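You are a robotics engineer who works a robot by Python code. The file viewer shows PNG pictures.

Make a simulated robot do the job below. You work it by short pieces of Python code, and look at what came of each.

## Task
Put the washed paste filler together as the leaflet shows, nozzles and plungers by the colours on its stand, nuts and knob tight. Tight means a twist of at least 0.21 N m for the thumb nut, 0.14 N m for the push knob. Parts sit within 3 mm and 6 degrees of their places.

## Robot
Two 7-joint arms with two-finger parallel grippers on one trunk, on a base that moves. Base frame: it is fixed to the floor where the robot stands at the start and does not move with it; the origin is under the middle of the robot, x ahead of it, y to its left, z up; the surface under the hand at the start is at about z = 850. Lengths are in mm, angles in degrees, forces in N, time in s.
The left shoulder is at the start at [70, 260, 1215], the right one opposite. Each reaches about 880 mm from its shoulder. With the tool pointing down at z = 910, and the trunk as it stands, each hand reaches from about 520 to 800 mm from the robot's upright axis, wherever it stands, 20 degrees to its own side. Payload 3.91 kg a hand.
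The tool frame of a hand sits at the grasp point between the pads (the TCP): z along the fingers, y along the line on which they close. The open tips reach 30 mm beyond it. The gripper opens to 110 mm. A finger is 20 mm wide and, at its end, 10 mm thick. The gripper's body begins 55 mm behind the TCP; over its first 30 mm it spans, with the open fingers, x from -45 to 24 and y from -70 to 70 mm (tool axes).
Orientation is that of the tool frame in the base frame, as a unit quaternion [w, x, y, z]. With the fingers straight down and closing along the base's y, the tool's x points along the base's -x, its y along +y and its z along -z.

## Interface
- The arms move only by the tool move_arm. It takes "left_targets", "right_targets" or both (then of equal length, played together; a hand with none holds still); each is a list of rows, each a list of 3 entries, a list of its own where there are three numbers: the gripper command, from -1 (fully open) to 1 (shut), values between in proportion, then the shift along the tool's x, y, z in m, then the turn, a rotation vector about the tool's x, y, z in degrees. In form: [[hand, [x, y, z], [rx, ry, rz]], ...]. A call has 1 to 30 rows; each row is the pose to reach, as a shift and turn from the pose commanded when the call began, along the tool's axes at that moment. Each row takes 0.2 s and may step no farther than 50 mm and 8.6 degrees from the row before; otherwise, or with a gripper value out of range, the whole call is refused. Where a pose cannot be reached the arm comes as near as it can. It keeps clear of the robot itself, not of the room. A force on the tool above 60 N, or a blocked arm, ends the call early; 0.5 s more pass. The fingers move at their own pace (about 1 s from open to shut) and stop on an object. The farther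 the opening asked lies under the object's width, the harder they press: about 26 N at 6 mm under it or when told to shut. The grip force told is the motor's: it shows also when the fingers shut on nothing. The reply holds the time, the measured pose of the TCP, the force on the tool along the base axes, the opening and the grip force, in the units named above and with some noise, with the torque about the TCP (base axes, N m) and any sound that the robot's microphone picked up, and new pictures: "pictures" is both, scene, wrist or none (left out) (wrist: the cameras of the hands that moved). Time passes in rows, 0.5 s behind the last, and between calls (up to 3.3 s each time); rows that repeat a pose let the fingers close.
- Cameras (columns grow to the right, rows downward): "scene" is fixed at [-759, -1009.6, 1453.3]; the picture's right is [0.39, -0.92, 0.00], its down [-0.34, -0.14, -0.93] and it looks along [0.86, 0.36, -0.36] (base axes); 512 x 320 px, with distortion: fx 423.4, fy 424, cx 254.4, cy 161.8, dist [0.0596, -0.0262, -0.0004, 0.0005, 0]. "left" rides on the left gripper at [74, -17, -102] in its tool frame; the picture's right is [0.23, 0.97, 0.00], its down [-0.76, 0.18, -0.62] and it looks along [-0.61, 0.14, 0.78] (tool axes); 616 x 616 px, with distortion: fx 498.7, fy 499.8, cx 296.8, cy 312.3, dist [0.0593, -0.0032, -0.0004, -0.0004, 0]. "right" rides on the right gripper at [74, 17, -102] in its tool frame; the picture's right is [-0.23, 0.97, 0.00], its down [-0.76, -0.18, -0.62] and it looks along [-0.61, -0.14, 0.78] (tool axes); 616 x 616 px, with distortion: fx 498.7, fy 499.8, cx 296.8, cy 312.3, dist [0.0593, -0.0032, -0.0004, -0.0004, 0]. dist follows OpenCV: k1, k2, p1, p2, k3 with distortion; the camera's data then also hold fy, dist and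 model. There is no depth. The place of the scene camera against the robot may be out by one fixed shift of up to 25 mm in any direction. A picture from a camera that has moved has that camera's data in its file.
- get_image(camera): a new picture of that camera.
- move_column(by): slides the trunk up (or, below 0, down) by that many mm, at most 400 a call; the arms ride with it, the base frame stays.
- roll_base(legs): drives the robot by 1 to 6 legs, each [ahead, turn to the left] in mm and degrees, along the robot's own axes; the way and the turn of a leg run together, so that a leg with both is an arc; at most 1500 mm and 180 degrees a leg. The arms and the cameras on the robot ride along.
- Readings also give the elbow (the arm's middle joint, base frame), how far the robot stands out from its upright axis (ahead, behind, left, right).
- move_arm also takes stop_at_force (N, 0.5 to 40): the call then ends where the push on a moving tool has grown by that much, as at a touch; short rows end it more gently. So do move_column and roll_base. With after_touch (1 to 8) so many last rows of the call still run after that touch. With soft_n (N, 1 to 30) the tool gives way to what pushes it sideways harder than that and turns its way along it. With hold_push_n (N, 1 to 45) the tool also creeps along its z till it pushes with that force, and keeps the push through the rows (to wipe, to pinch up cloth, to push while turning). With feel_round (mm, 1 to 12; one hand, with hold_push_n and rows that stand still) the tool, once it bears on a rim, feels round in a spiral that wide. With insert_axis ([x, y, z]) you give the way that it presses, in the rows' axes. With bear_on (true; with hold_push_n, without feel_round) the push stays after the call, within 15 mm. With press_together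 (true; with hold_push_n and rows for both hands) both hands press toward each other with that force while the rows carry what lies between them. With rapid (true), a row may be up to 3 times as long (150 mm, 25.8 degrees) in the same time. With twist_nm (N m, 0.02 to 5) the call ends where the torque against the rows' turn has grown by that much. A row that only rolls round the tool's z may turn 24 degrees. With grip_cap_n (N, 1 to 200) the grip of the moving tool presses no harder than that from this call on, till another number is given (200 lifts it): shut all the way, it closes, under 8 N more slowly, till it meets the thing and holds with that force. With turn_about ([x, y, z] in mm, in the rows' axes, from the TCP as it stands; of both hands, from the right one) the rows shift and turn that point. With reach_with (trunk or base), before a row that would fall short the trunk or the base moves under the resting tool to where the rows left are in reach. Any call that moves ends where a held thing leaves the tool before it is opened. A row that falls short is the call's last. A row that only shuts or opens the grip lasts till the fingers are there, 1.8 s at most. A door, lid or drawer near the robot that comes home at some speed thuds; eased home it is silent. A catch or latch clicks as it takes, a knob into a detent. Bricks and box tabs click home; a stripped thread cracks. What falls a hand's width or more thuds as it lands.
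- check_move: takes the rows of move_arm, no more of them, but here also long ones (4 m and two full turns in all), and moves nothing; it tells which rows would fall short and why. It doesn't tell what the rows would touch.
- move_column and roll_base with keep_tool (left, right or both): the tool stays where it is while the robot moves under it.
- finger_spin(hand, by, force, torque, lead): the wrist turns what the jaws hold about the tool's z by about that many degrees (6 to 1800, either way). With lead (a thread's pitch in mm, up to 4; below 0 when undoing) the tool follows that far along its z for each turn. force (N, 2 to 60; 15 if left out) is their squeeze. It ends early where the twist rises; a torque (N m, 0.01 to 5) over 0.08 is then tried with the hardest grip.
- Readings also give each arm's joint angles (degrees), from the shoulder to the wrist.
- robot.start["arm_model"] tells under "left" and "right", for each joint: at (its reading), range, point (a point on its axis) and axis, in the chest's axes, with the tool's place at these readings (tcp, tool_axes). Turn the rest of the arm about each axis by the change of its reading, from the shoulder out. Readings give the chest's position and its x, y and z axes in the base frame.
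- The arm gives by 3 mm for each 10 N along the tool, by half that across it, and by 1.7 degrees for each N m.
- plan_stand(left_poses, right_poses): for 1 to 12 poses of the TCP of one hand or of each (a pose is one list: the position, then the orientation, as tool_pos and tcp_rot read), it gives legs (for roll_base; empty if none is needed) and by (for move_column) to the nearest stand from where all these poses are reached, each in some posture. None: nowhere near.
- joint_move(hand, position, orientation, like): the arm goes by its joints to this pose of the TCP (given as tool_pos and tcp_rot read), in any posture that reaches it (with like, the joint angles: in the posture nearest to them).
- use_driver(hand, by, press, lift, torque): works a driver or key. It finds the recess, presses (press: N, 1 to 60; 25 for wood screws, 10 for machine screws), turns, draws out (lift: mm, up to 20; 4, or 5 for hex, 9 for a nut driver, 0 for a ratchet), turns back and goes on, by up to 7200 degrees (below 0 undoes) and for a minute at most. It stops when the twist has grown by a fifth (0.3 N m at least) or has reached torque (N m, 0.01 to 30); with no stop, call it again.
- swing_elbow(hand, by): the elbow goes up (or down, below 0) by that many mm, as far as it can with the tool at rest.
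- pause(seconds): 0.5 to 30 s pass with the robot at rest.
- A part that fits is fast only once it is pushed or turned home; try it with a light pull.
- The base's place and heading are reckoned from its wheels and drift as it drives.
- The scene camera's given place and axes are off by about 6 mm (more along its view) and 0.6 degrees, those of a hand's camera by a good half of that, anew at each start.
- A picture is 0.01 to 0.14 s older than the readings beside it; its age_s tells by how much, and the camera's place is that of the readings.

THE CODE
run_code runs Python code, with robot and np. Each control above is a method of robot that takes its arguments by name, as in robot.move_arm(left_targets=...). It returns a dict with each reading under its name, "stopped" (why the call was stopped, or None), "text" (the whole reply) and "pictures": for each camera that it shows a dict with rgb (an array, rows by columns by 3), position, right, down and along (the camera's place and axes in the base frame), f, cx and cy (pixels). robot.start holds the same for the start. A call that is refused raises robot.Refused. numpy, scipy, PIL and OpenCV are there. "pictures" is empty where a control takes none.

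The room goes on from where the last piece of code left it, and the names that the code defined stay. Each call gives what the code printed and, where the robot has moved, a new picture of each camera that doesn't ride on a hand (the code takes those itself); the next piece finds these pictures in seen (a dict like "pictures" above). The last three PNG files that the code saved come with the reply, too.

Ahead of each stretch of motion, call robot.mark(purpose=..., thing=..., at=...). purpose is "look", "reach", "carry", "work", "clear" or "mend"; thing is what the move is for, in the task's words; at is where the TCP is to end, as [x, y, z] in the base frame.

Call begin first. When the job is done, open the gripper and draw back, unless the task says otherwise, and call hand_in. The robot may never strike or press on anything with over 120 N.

Request:
begin()

```text
The code runs in /workdir/runs/start0.
clock: 0.0
left_tool_pos: [452.0, -67.4, 1202.6]
left_tcp_rot: [0.0, 0.0, 1.0, 0.0]
left_contact_force: [-0.5, -0.6, -0.5]
left_wrist_torque: [0.02, 0.01, 0.0]
left_gripper_width: 110.0
left_grip_force: 0.1
left_joint angles: [142.7, -11.7, -117.6, 85.5, -52.1, 54.1, -166.8]
left_elbow: [303.3, 158.5, 1494.3]
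right_tool_pos: [371.4, -430.6, 1195.8]
right_tcp_rot: [0.0, 0.001, 1.0, 0.0]
right_contact_force: [0.0, -0.2, 0.2]
right_wrist_torque: [0.02, 0.01, -0.01]
right_gripper_width: 109.9
right_grip_force: 0.1
right_joint angles: [-8.1, 134.2, 22.2, 121.7, -70.9, 41.2, 141.2]
right_elbow: [136.7, -523.8, 1478.6]
trunk travel left (down, up): [-725.0, 215.0]
robot x, y, heading: [0.0, 0.9, -0.3]
stands out: [502.0, 284.0, 327.0, 607.0]
chest position: [0.3, 0.2, 1215.0]
chest axes: [[1.0, 0.0, -0.0001], [0.0, 1.0, 0.0002], [0.0001, -0.0002, 1.0]]
at 0 s; pictures: scene
```

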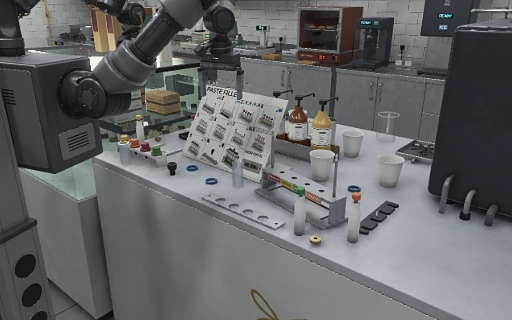

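```python
import numpy as np, cv2
from PIL import Image
print(robot.start.keys())
for k,v in robot.start.items():
    if k not in ('pictures','text'): print(k, v)
for k,v in robot.start['pictures'].items():
    print(k,{a:b for a,b in v.items() if a!='rgb'})
ims={}
for c in ['scene','left','right']:
    r=robot.get_image(camera=c)
    print(r.keys())
    p=r['pictures'][c] if 'pictures' in r else r
    ims[c]=p
    print(c,{a:b for a,b in p.items() if a!='rgb'})
    im=Image.fromarray(p['rgb'])
    if c=='scene': im=im.resize((1536,960),Image.LANCZOS)
    else: im=im.resize((1232,1232),Image.LANCZOS)
    im.save(f'{c}0.png')
```

```text
dict_keys(['stopped', 'text', 'clock', 'left_tool_pos', 'left_tcp_rot', 'left_contact_force', 'left_wrist_torque', 'left_gripper_width', 'left_grip_force', 'left_joint angles', 'left_elbow', 'right_tool_pos', 'right_tcp_rot', 'right_contact_force', 'right_wrist_torque', 'right_gripper_width', 'right_grip_force', 'right_joint angles', 'right_elbow', 'trunk travel left (down, up)', 'robot x, y, heading', 'stands out', 'chest position', 'chest axes', 'pictures', 'arm_model'])
stopped None
clock 0.0
left_tool_pos [452.0, -67.4, 1202.6]
left_tcp_rot [0.0, 0.0, 1.0, 0.0]
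left_contact_force [-0.5, -0.6, -0.5]
left_wrist_torque [0.02, 0.01, 0.0]
left_gripper_width 110.0
left_grip_force 0.1
left_joint angles [142.7, -11.7, -117.6, 85.5, -52.1, 54.1, -166.8]
left_elbow [303.3, 158.5, 1494.3]
right_tool_pos [371.4, -430.6, 1195.8]
right_tcp_rot [0.0, 0.001, 1.0, 0.0]
right_contact_force [0.0, -0.2, 0.2]
right_wrist_torque [0.02, 0.01, -0.01]
right_gripper_width 109.9
right_grip_force 0.1
right_joint angles [-8.1, 134.2, 22.2, 121.7, -70.9, 41.2, 141.2]
right_elbow [136.7, -523.8, 1478.6]
trunk travel left (down, up) [-725.0, 215.0]
robot x, y, heading [0.0, 0.9, -0.3]
stands out [502.0, 284.0, 327.0, 607.0]
chest position [0.3, 0.2, 1215.0]
chest axes [[1.0, 0.0, -0.0001], [0.0, 1.0, 0.0002], [0.0001, -0.0002, 1.0]]
arm_model {'left': {'at': [142.67, -11.68, -117.58, 85.52, -52.08, 54.06, -166.82], 'range': [[-66.0, 170.0], [-23.0, 147.0], [-147.0, 147.0], [2.0, 144.0], [-84.0, 84.0], [-115.0, 115.0], [-172.0, 172.0]], 'point': [[69.8, 188.1, 0.0], [69.8, 260.4, 0.0], [137.2, 237.5, 88.4], [302.5, 157.0, 281.6], [391.0, -51.7, 222.9], [452.1, -65.9, 177.4], [452.1, -65.9, 122.4]], 'axis': [[0.0, -1.0, 0.0002], [-0.7953, 0.0001, 0.6062], [-0.5937, 0.2023, -0.7789], [0.7617, 0.4533, -0.4629], [-0.5716, 0.1339, -0.8095], [0.2276, 0.9738, 0.0003], [0.0002, -0.0004, 1.0]], 'slides': [False, False, False, False, False, False, False], 'tcp': [452.1, -65.9, -12.6], 'tool_axes': [[-1.0, -0.0004, 0.0002], [-0.0004, 1.0, 0.0004], [-0.0002, 0.0004, -1.0]]}, 'right': {'at': [-8.11, 134.22, 22.18, 121.68, -70.91, 41.25, 141.19], 'range': [[-66.0, 170.0], [-23.0, 147.0], [-147.0, 147.0], [2.0, 144.0], [-84.0, 84.0], [-115.0, 115.0], [-172.0, 172.0]], 'point': [[69.8, -187.5, 0.1], [69.8, -259.9, 0.1], [81.0, -341.2, 78.5], [136.7, -522.8, 265.7], [331.4, -398.1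, 229.1], [371.2, -430.2, 170.9], [371.3, -430.2, 115.9]], 'axis': [[0.0, -1.0, 0.0002], [-0.99, 0.0, 0.141], [0.0983, -0.7165, 0.6906], [-0.2802, 0.646, 0.7101], [0.5851, -0.4715, 0.6598], [0.6275, 0.7786, -0.0001], [0.0004, -0.0005, -1.0]], 'slides': [False, False, False, False, False, False, False], 'tcp': [371.3, -430.3, -19.1], 'tool_axes': [[-1.0, 0.001, -0.0004], [0.001, 1.0, -0.0005], [0.0004, -0.0005, -1.0]]}}
scene {'position': array([ -759. , -1009.6,  1453.3]), 'right': array([ 0.3891, -0.9212,  0.    ]), 'down': array([-0.3354, -0.1417, -0.9314]), 'along': array([ 0.858 ,  0.3624, -0.3641]), 'f': 423.4, 'cx': 254.4, 'cy': 161.8, 'fy': 424.0, 'dist': array([ 0.0596, -0.0262, -0.0004,  0.0005,  0.    ]), 'model': 'radial', 'age_s': 0.135}
right {'position': array([ 298. , -413.6, 1297.7]), 'right': array([0.2276, 0.9737, 0.001 ]), 'down': array([ 0.7607, -0.1785,  0.6241]), 'along': array([ 0.6079, -0.1413, -0.7814]), 'f': 498.7, 'cx': 296.8, 'cy': 312.3, 'fy': 499.8, 'dist': array([ 0.0593, -0.0032, -0.0004, -0.0004,  0.    ]), 'model': 'radial', 'age_s': 0.111}
left {'position': array([ 378.7,  -83. , 1302.8]), 'right': array([-0.2273,  0.9739,  0.    ]), 'down': array([0.7621, 0.1779, 0.6225]), 'along': array([ 0.6062,  0.1415, -0.7826]), 'f': 498.7, 'cx': 296.8, 'cy': 312.3, 'fy': 499.8, 'dist': array([ 0.0593, -0.0032, -0.0004, -0.0004,  0.    ]), 'model': 'radial', 'age_s': 0.123}
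dict_keys(['stopped', 'text', 'taken', 'pictures'])
scene {'position': array([ -759. , -1009.6,  1453.3]), 'right': array([ 0.3891, -0.9212,  0.    ]), 'down': array([-0.3354, -0.1417, -0.9314]), 'along': array([ 0.858 ,  0.3624, -0.3641]), 'f': 423.4, 'cx': 254.4, 'cy': 161.8, 'fy': 424.0, 'dist': array([ 0.0596, -0.0262, -0.0004,  0.0005,  0.    ]), 'model': 'radial', 'age_s': 0.135}
dict_keys(['stopped', 'text', 'taken', 'pictures'])
left {'position': array([ 378.7,  -83. , 1302.8]), 'right': array([-0.2273,  0.9739,  0.    ]), 'down': array([0.7621, 0.1779, 0.6225]), 'along': array([ 0.6062,  0.1415, -0.7826]), 'f': 498.7, 'cx': 296.8, 'cy': 312.3, 'fy': 499.8, 'dist': array([ 0.0593, -0.0032, -0.0004, -0.0004,  0.    ]), 'model': 'radial', 'age_s': 0.123}
dict_keys(['stopped', 'text', 'taken', 'pictures'])
right {'position': array([ 298. , -413.6, 1297.7]), 'right': array([0.2276, 0.9737, 0.001 ]), 'down': array([ 0.7607, -0.1785,  0.6241]), 'along': array([ 0.6079, -0.1413, -0.7814]), 'f': 498.7, 'cx': 296.8, 'cy': 312.3, 'fy': 499.8, 'dist': array([ 0.0593, -0.0032, -0.0004, -0.0004,  0.    ]), 'model': 'radial', 'age_s': 0.111}
at 0 s; pictures: scene0.png, left0.png, right0.png
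```

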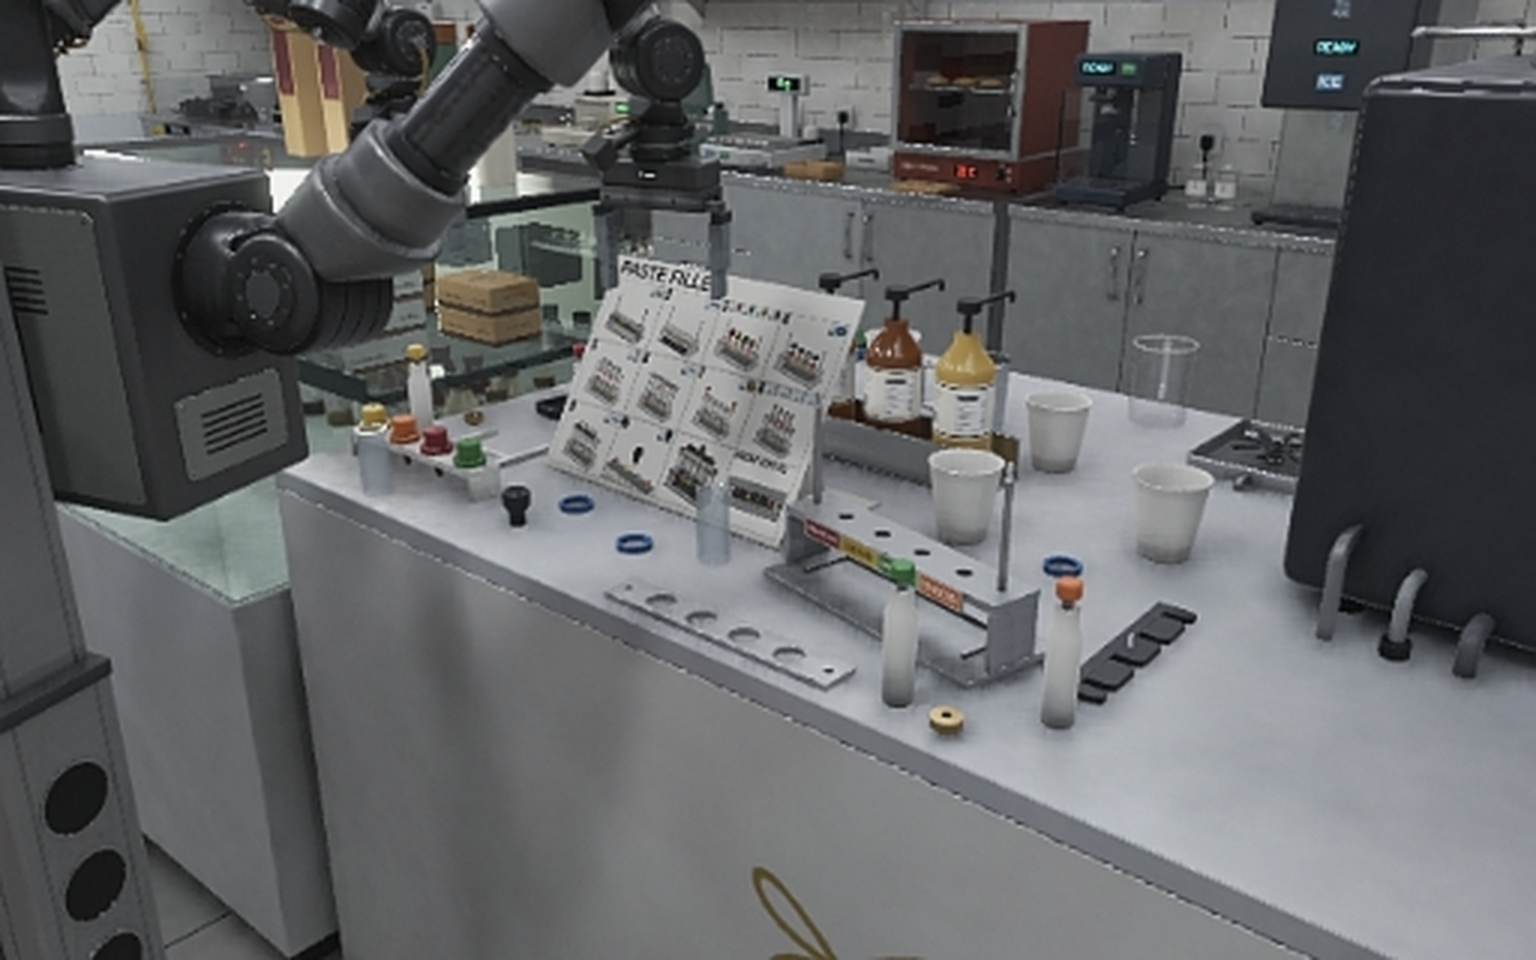

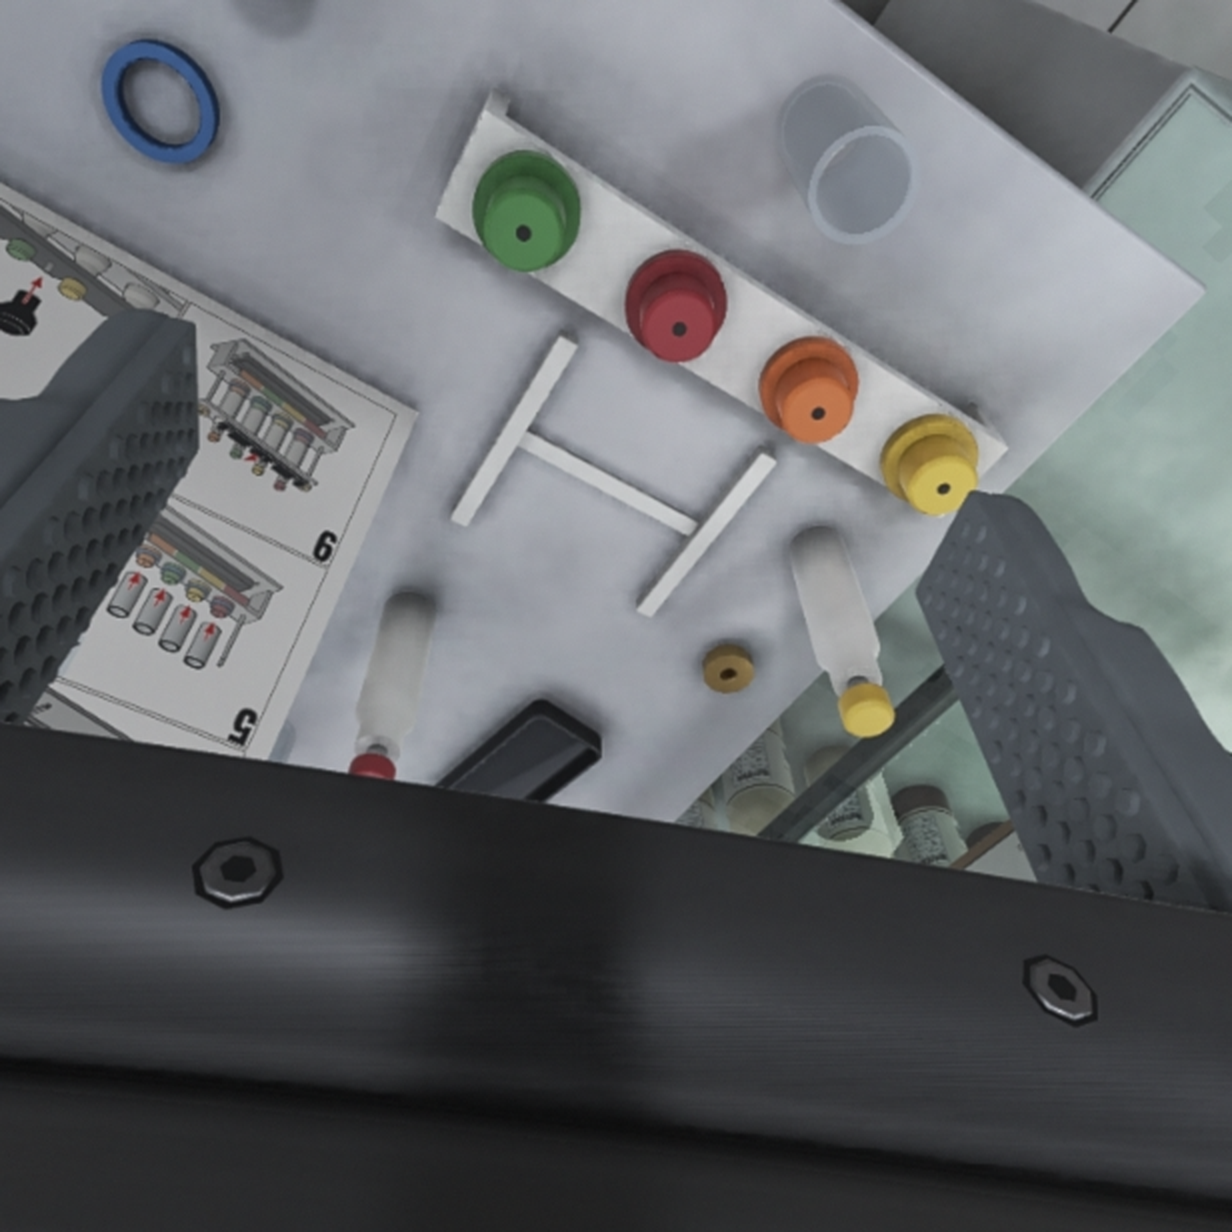

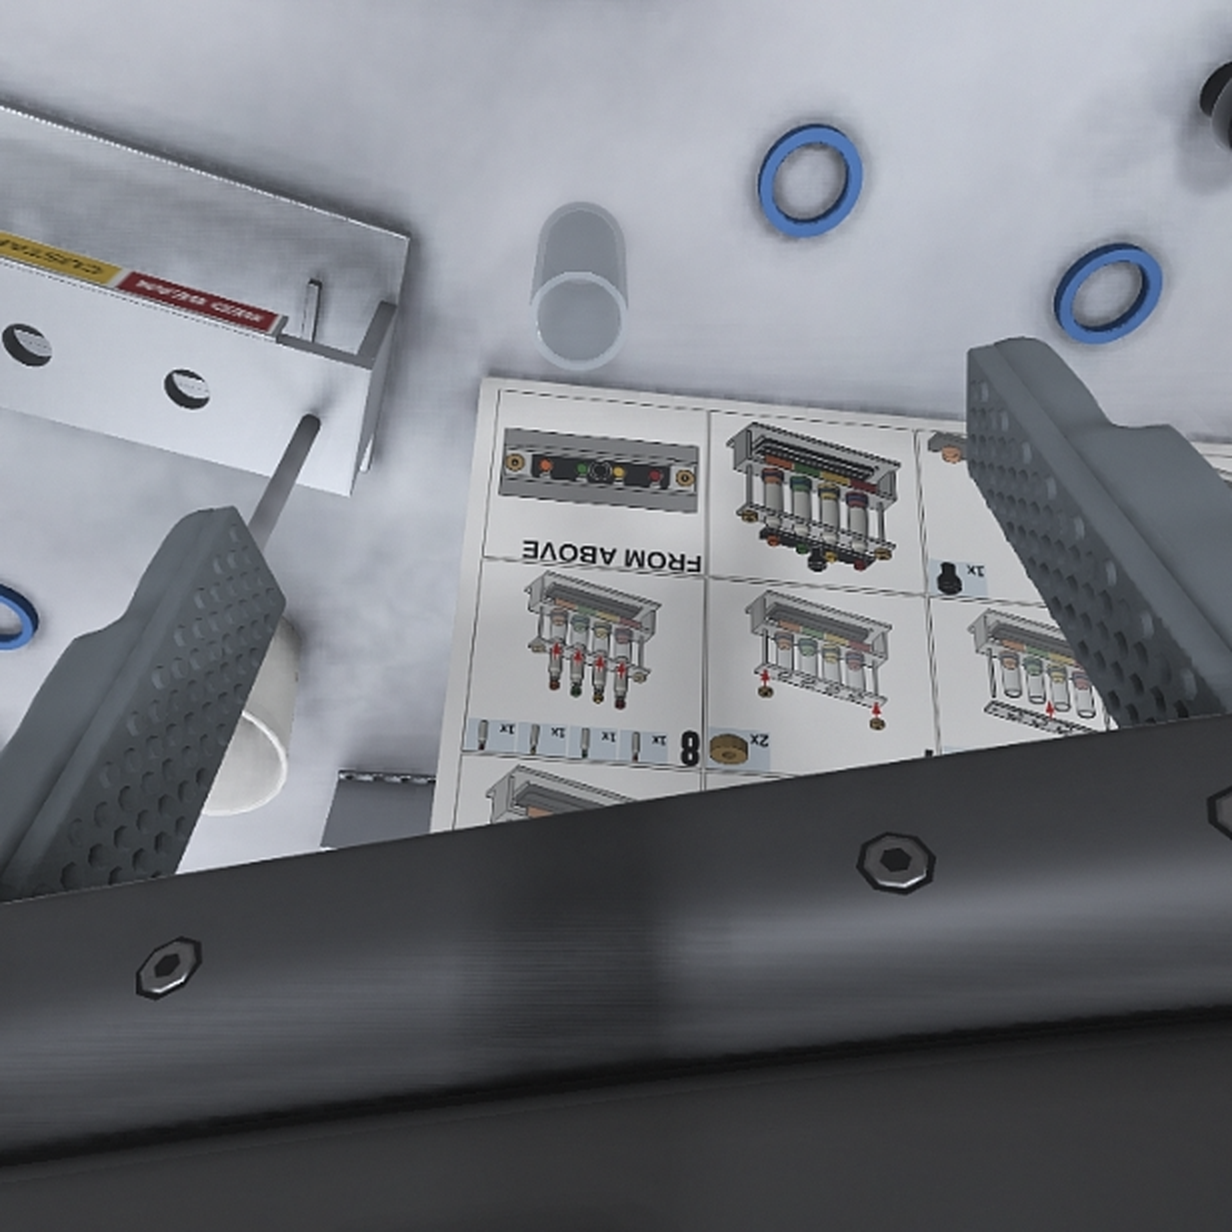

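```python
from scipy.spatial.transform import Rotation as Rot
def grab(c,n=6):
    acc=None
    for i in range(n):
        p=robot.get_image(camera=c)['pictures'][c]
        a=p['rgb'].astype(np.float32)
        acc=a if acc is None else acc+a
    q=dict(p); q['rgb']=np.clip(acc/n+0.5,0,255).astype(np.uint8)
    return q
def Kof(p): return np.array([[p['f'],0,p['cx']],[0,p['fy'],p['cy']],[0,0,1.]])
def Rof(p): return np.array([p['right'],p['down'],p['along']],float)
def ray(p,u,v):
    n=cv2.undistortPoints(np.array([[[u,v]]],float),Kof(p),np.array(p['dist'],float))[0,0]
    d=Rof(p).T@np.array([n[0],n[1],1.]); return np.array(p['position'],float),d/np.linalg.norm(d)
def onz(p,u,v,z):
    o,d=ray(p,u,v); return o+d*(z-o[2])/d[2]
def proj(p,X):
    X=np.atleast_2d(np.array(X,float)); c=(X-np.array(p['position'],float))@Rof(p).T
    x=c[:,0]/c[:,2]; y=c[:,1]/c[:,2]; k1,k2,p1,p2,k3=p['dist']; r2=x*x+y*y
    f=1+k1*r2+k2*r2*r2+k3*r2**3
    xd=x*f+2*p1*x*y+p2*(r2+2*x*x); yd=y*f+p1*(r2+2*y*y)+2*p2*x*y
    return np.stack([p['f']*xd+p['cx'],p['fy']*yd+p['cy']],1)
def tri(obs):
    A=np.zeros((3,3));b=np.zeros(3)
    for p,u,v in obs:
        o,d=ray(p,u,v);M=np.eye(3)-np.outer(d,d);A+=M;b+=M@o
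    X=np.linalg.solve(A,b)
    return X,[np.round(proj(p,X)[0]-[u,v],1) for p,u,v in obs]
def crop(p,x0,y0,x1,y1,s,name,grid=0,rot=False):
    a=p['rgb'] if isinstance(p,dict) else p
    im=Image.fromarray(a).crop((x0,y0,x1,y1)).resize((int((x1-x0)*s),int((y1-y0)*s)),Image.BICUBIC)
    im=np.array(im)
    if grid:
        for x in range((x0+grid-1)//grid*grid,x1,grid):
            X=int((x-x0+0.5)*s); cv2.line(im,(X,0),(X,8),(255,255,0),1); cv2.putText(im,str(x),(X+2,18),0,0.4,(255,255,0),1)
            for y in range((y0+grid-1)//grid*grid,y1,grid):
                Y=int((y-y0+0.5)*s); cv2.circle(im,(X,Y),1,(255,255,0),-1)
        for y in range((y0+grid-1)//grid*grid,y1,grid):
            Y=int((y-y0+0.5)*s); cv2.line(im,(0,Y),(8,Y),(255,255,0),1); cv2.putText(im,str(y),(10,Y+4),0,0.4,(255,255,0),1)
    if rot: im=im[::-1,::-1]
    Image.fromarray(np.ascontiguousarray(im)).save(name)
S0=grab('scene',12);L0=grab('left');R0=grab('right')
crop(S0,175,75,305,195,10,'a.png')
crop(R0,215,180,600,420,4,'b.png',rot=True)
crop(L0,0,80,220,400,4,'c.png',rot=True)
```

```text
at 0 s; pictures: a.png, b.png, c.png
```

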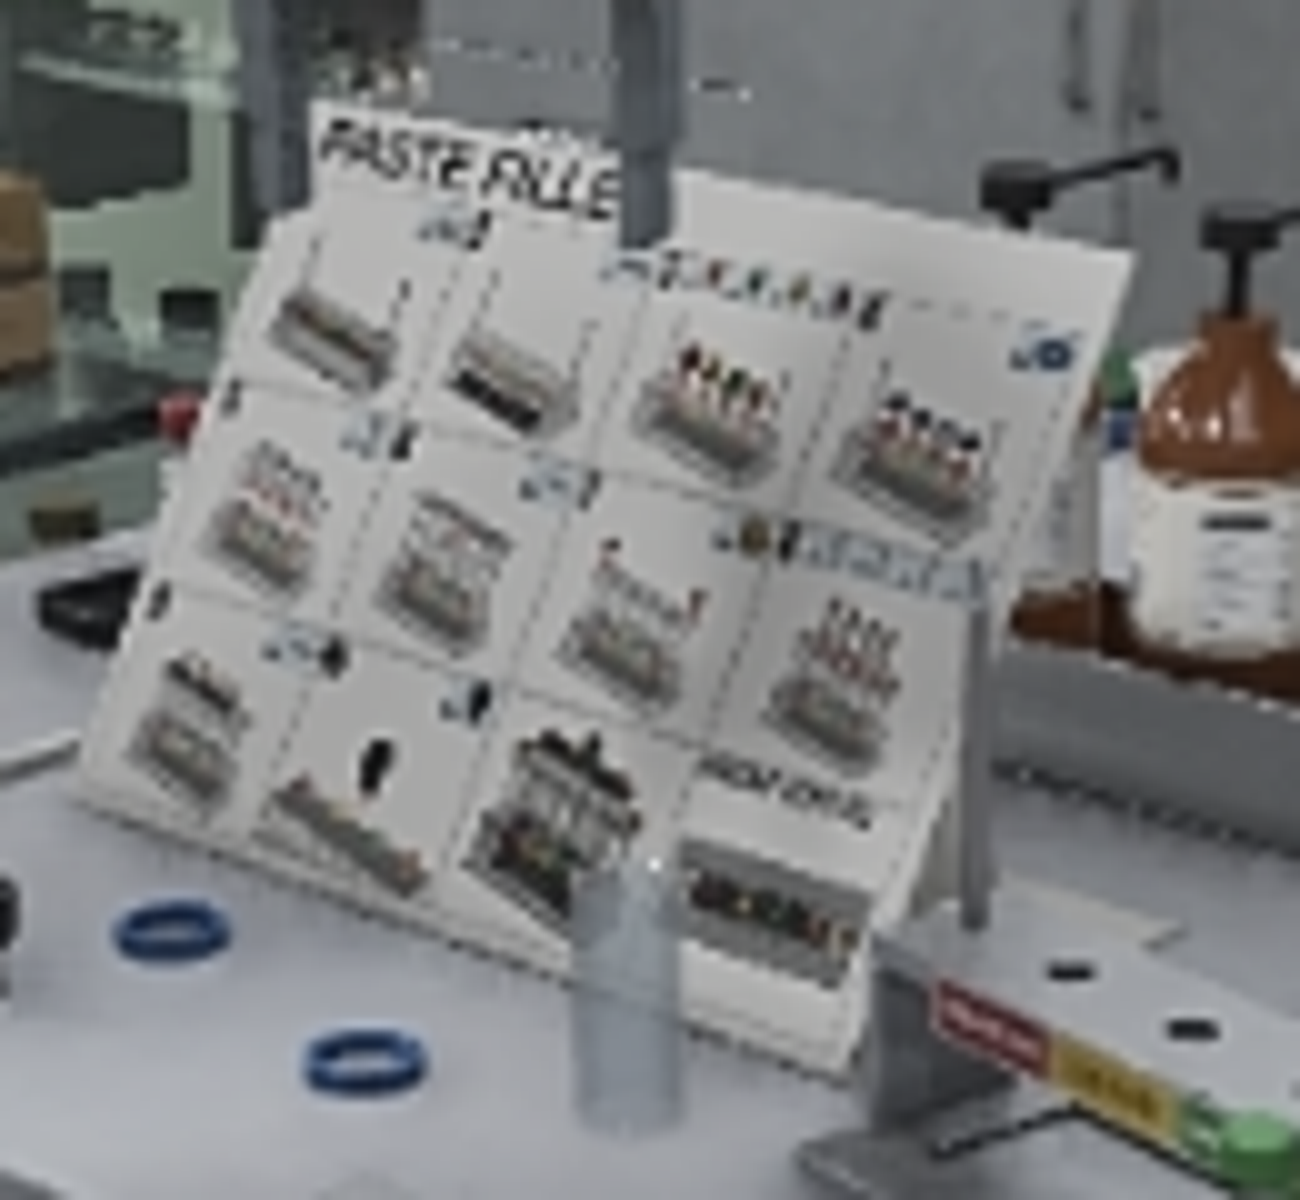

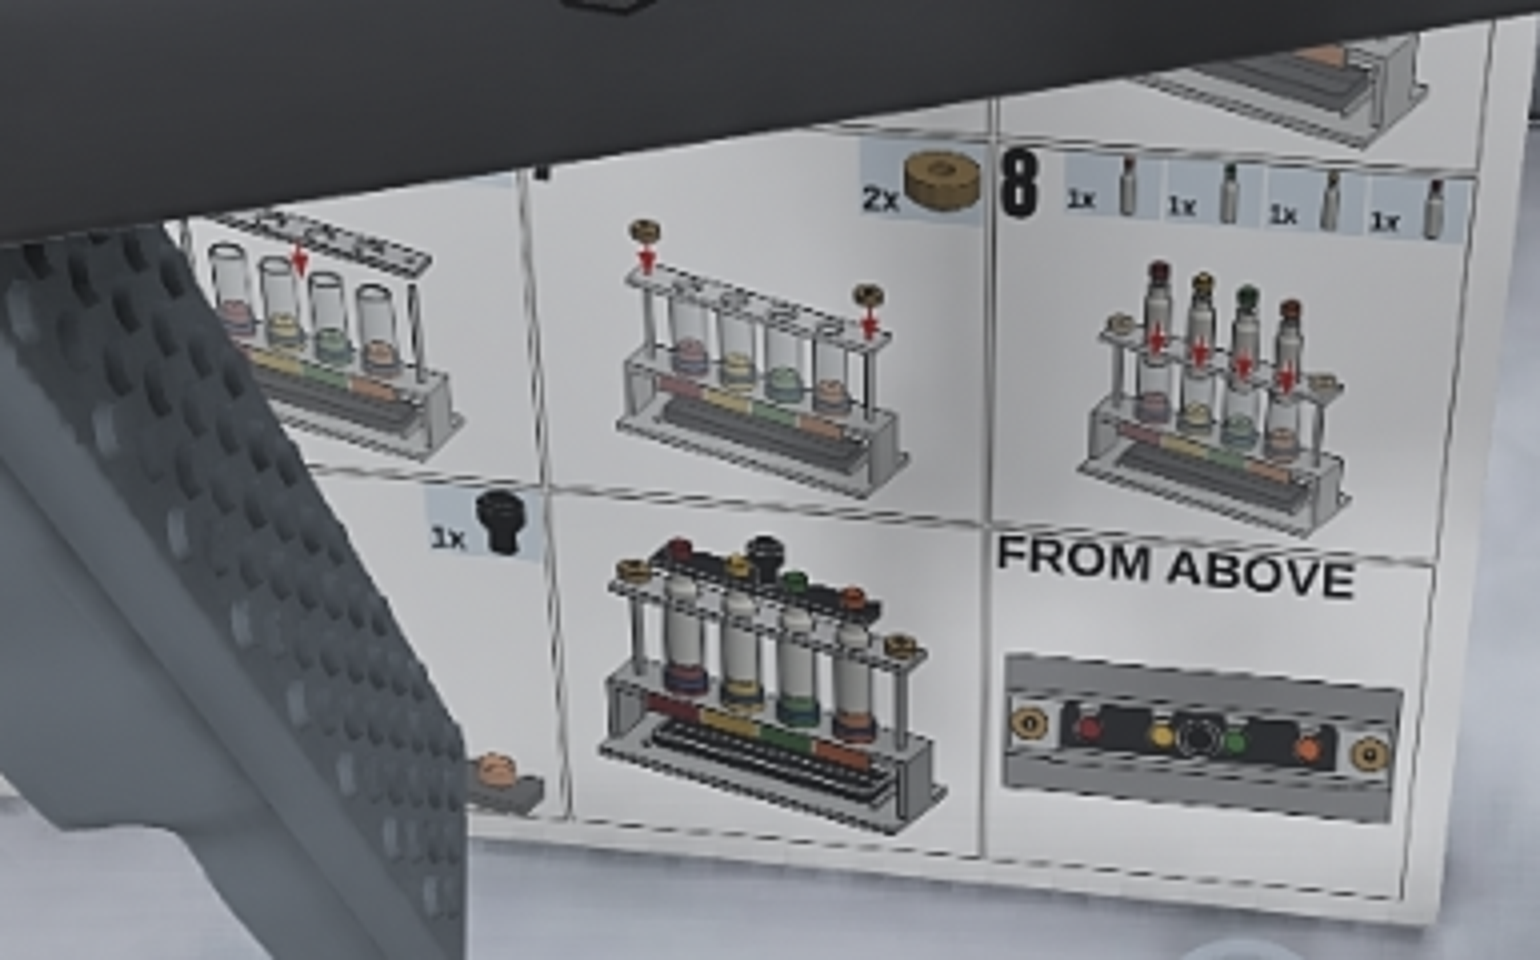

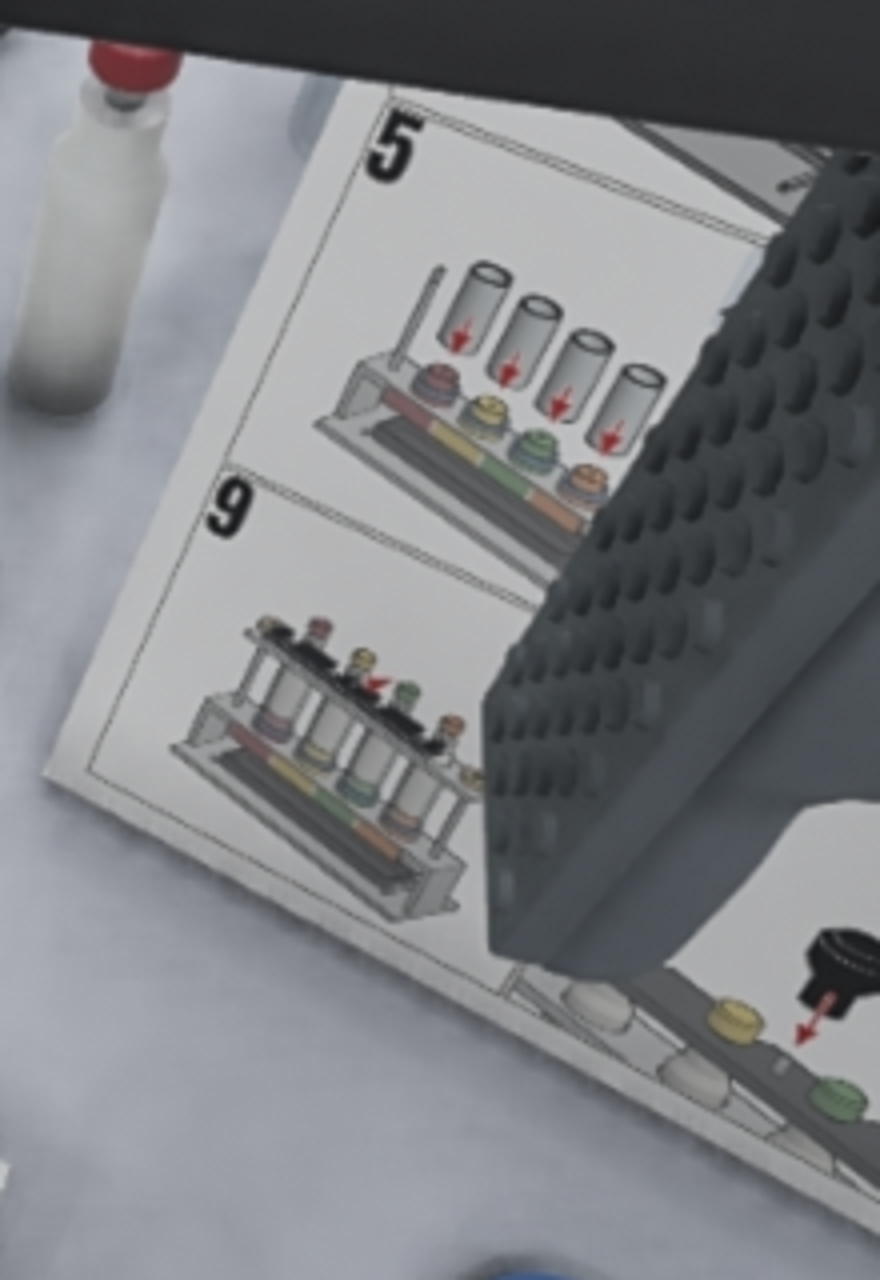

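```python
def ortho(p,x0,x1,y0,y1,z,res=1.0,grid=50):
    # picture: up = +x, left = +y
    xs=np.arange(x1,x0,-res); ys=np.arange(y1,y0,-res)
    X,Y=np.meshgrid(xs,ys,indexing='ij'); P=np.stack([X.ravel(),Y.ravel(),np.full(X.size,z)],1)
    uv=proj(p,P).reshape(X.shape+(2,)).astype(np.float32)
    c=((P-p['position'])@np.array(p['along'])).reshape(X.shape); uv[c<=1]=-10
    im=cv2.remap(p['rgb'],uv[...,0],uv[...,1],cv2.INTER_CUBIC)
    if grid:
        for x in range(int(np.ceil(x0/grid))*grid,int(x1),grid):
            r=int(round((x1-x)/res)); cv2.putText(im,str(x),(2,r+4),0,0.4,(255,255,0),1)
            for y in range(int(np.ceil(y0/grid))*grid,int(y1),grid):
                cc=int(round((y1-y)/res)); cv2.drawMarker(im,(cc,r),(255,255,0),cv2.MARKER_CROSS,5,1)
        for y in range(int(np.ceil(y0/grid))*grid,int(y1),grid):
            cc=int(round((y1-y)/res)); cv2.putText(im,str(y),(cc-14,12),0,0.4,(255,255,0),1)
    return im
def save(im,n): Image.fromarray(np.ascontiguousarray(im)).save(n)
save(ortho(S0,200,1200,-1000,400,850,1.0),'a.png')
crop(S0,100,100,230,200,10,'b.png',grid=10)
crop(S0,250,110,420,260,8,'c.png',grid=10)
```

```text
at 0 s; pictures: a.png, b.png, c.png
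```

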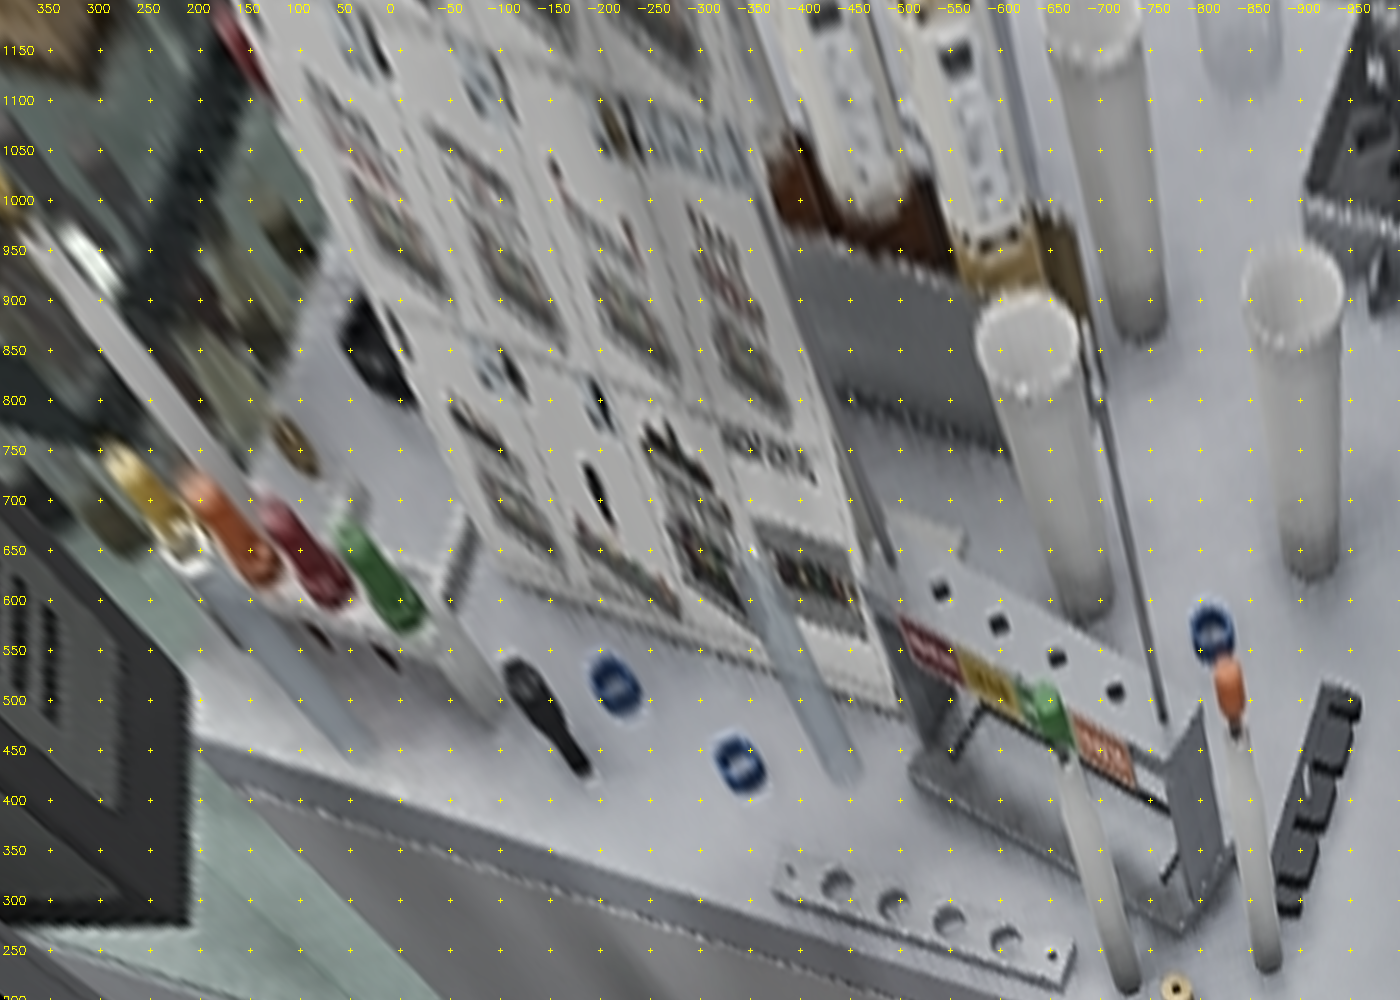

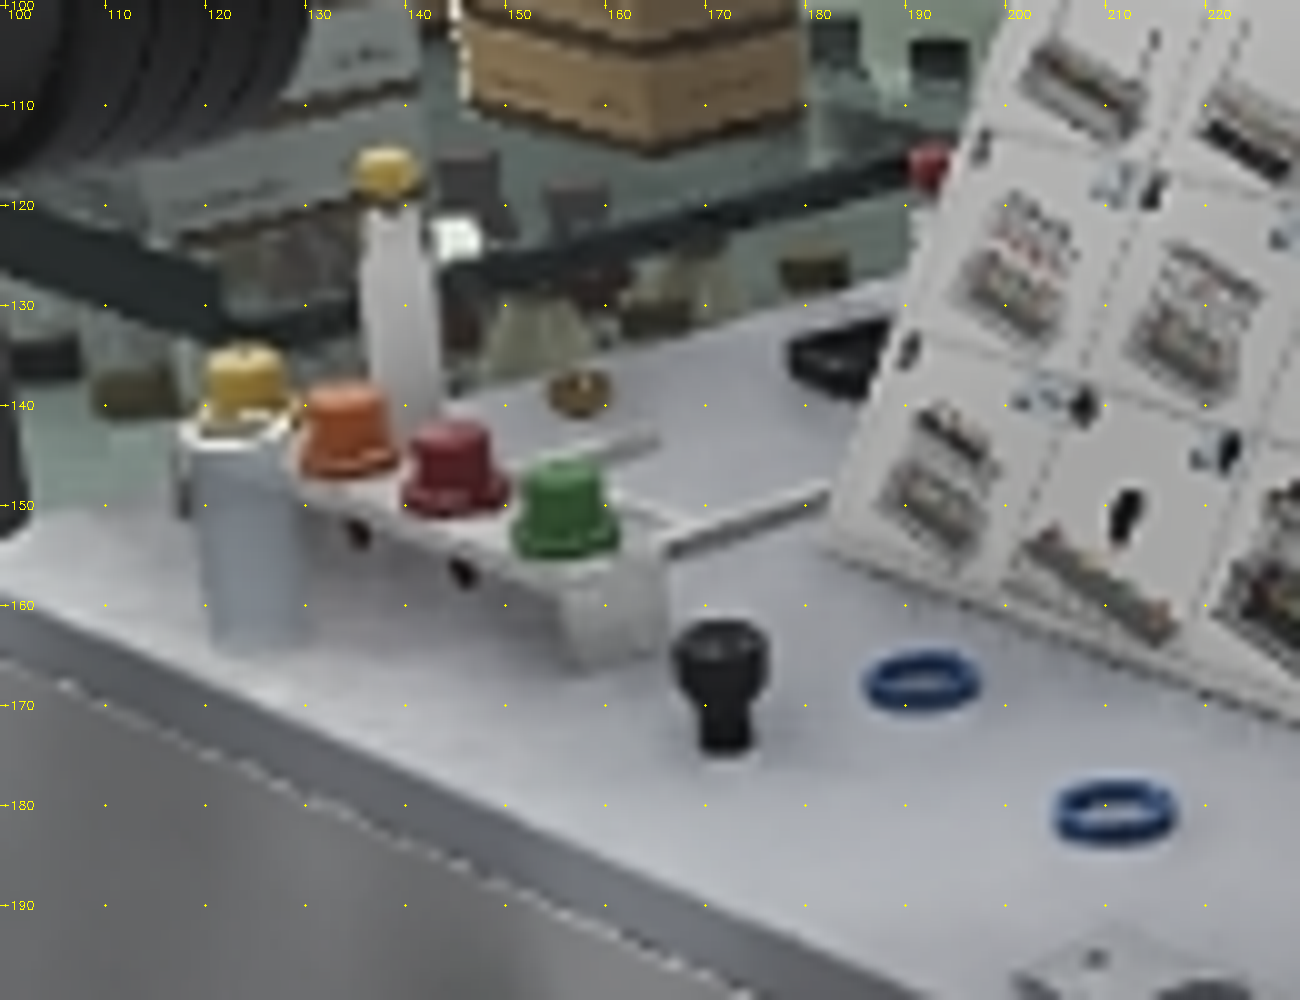

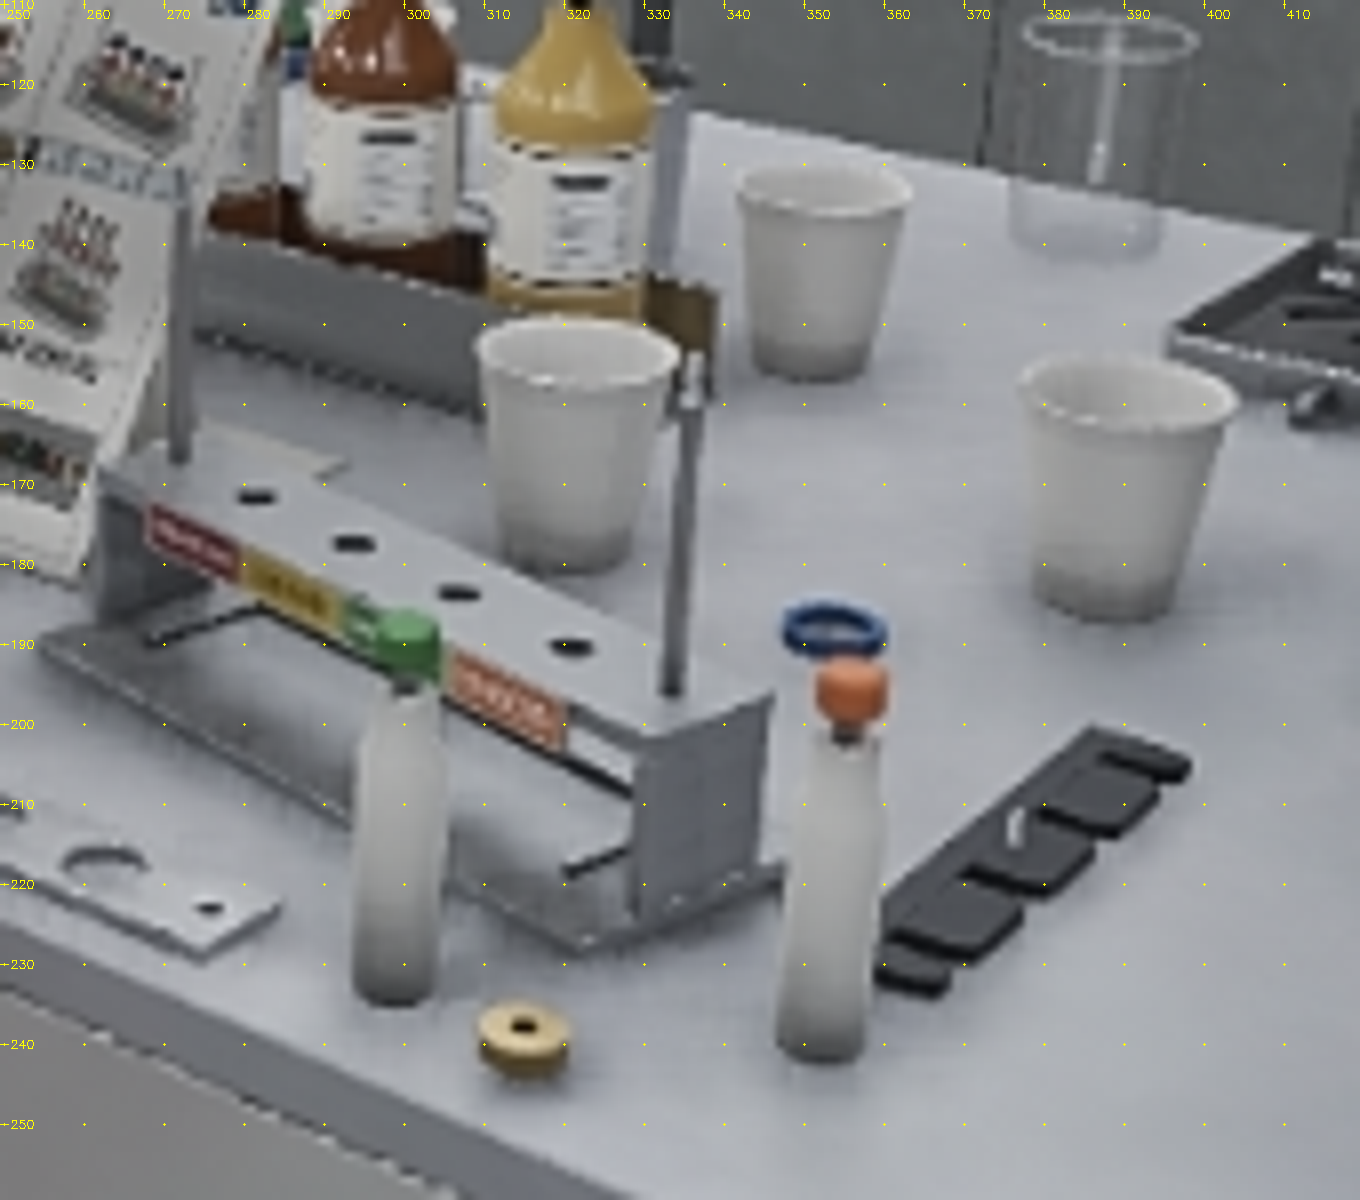

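```python
# ring near knob: scene (191.6,167.7); right (554.5,146.7); left (80,50.5)
print(tri([(L0,80,50.5),(R0,554,146.5)]))
print(tri([(S0,191.6,167.5),(L0,80,50.5),(R0,554,146.5)]))
print(tri([(S0,211,180.6),(R0,405,90.3)]))
print('green top',tri([(S0,155.8,146),(L0,261.5,116.3)]))
print('nut',tri([(S0,157.3,138.3),(L0,364,337)]))
print('yel pl top',tri([(S0,138,115),(L0,433.5,356)]))
print('hole red',tri([(S0,281.4,171.6),(R0,93.5,194)]))
print('hole yel',tri([(S0,293.7,177.3),(R0,13.5,172)]))
print('tube top',tri([(S0,238,161.5),(R0,289.5,160)]))
save(ortho(L0,300,1100,-350,350,850,0.7),'a.png')
save(ortho(R0,250,950,-850,-100,850,0.7),'b.png')
```

```text
(array([ 508.25368474, -230.3476962 ,  857.34810275]), [array([-1.1,  3.3]), array([ 0.6, -3.2])])
(array([ 506.07919138, -227.41003531,  857.57990661]), [array([ 1.8, -0.4]), array([2.6, 1.4]), array([ 4.6, -6.3])])
(array([ 431.4159206 , -347.9808581 ,  854.05750275]), [array([ 1.5, -0.1]), array([ 5.2, -4.8])])
green top (array([496.26467945, -78.559226  , 924.90939208]), [array([ 1. , -0.3]), array([ 4.6, -2.9])])
nut (array([732.68868726,  84.58213517, 863.61655183]), [array([ 1.1, -0.4]), array([ 3.8, -2.2])])
yel pl top (array([637.16879002, 100.95104804, 990.89026789]), [array([ 1. , -0.2]), array([ 4.6, -1.9])])
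hole red (array([ 429.46116683, -604.28598853,  931.9127154 ]), [array([ 0.8, -0.6]), array([ 2.4, -3.3])])
hole yel (array([ 401.23852113, -654.09630524,  931.49137095]), [array([ 0.7, -0.5]), array([ 2.1, -2.8])])
tube top (array([ 434.24362369, -448.78248405,  940.22875184]), [array([ 0.7, -0.2]), array([ 2.4, -2.7])])
at 0 s; pictures: a.png, b.png
```

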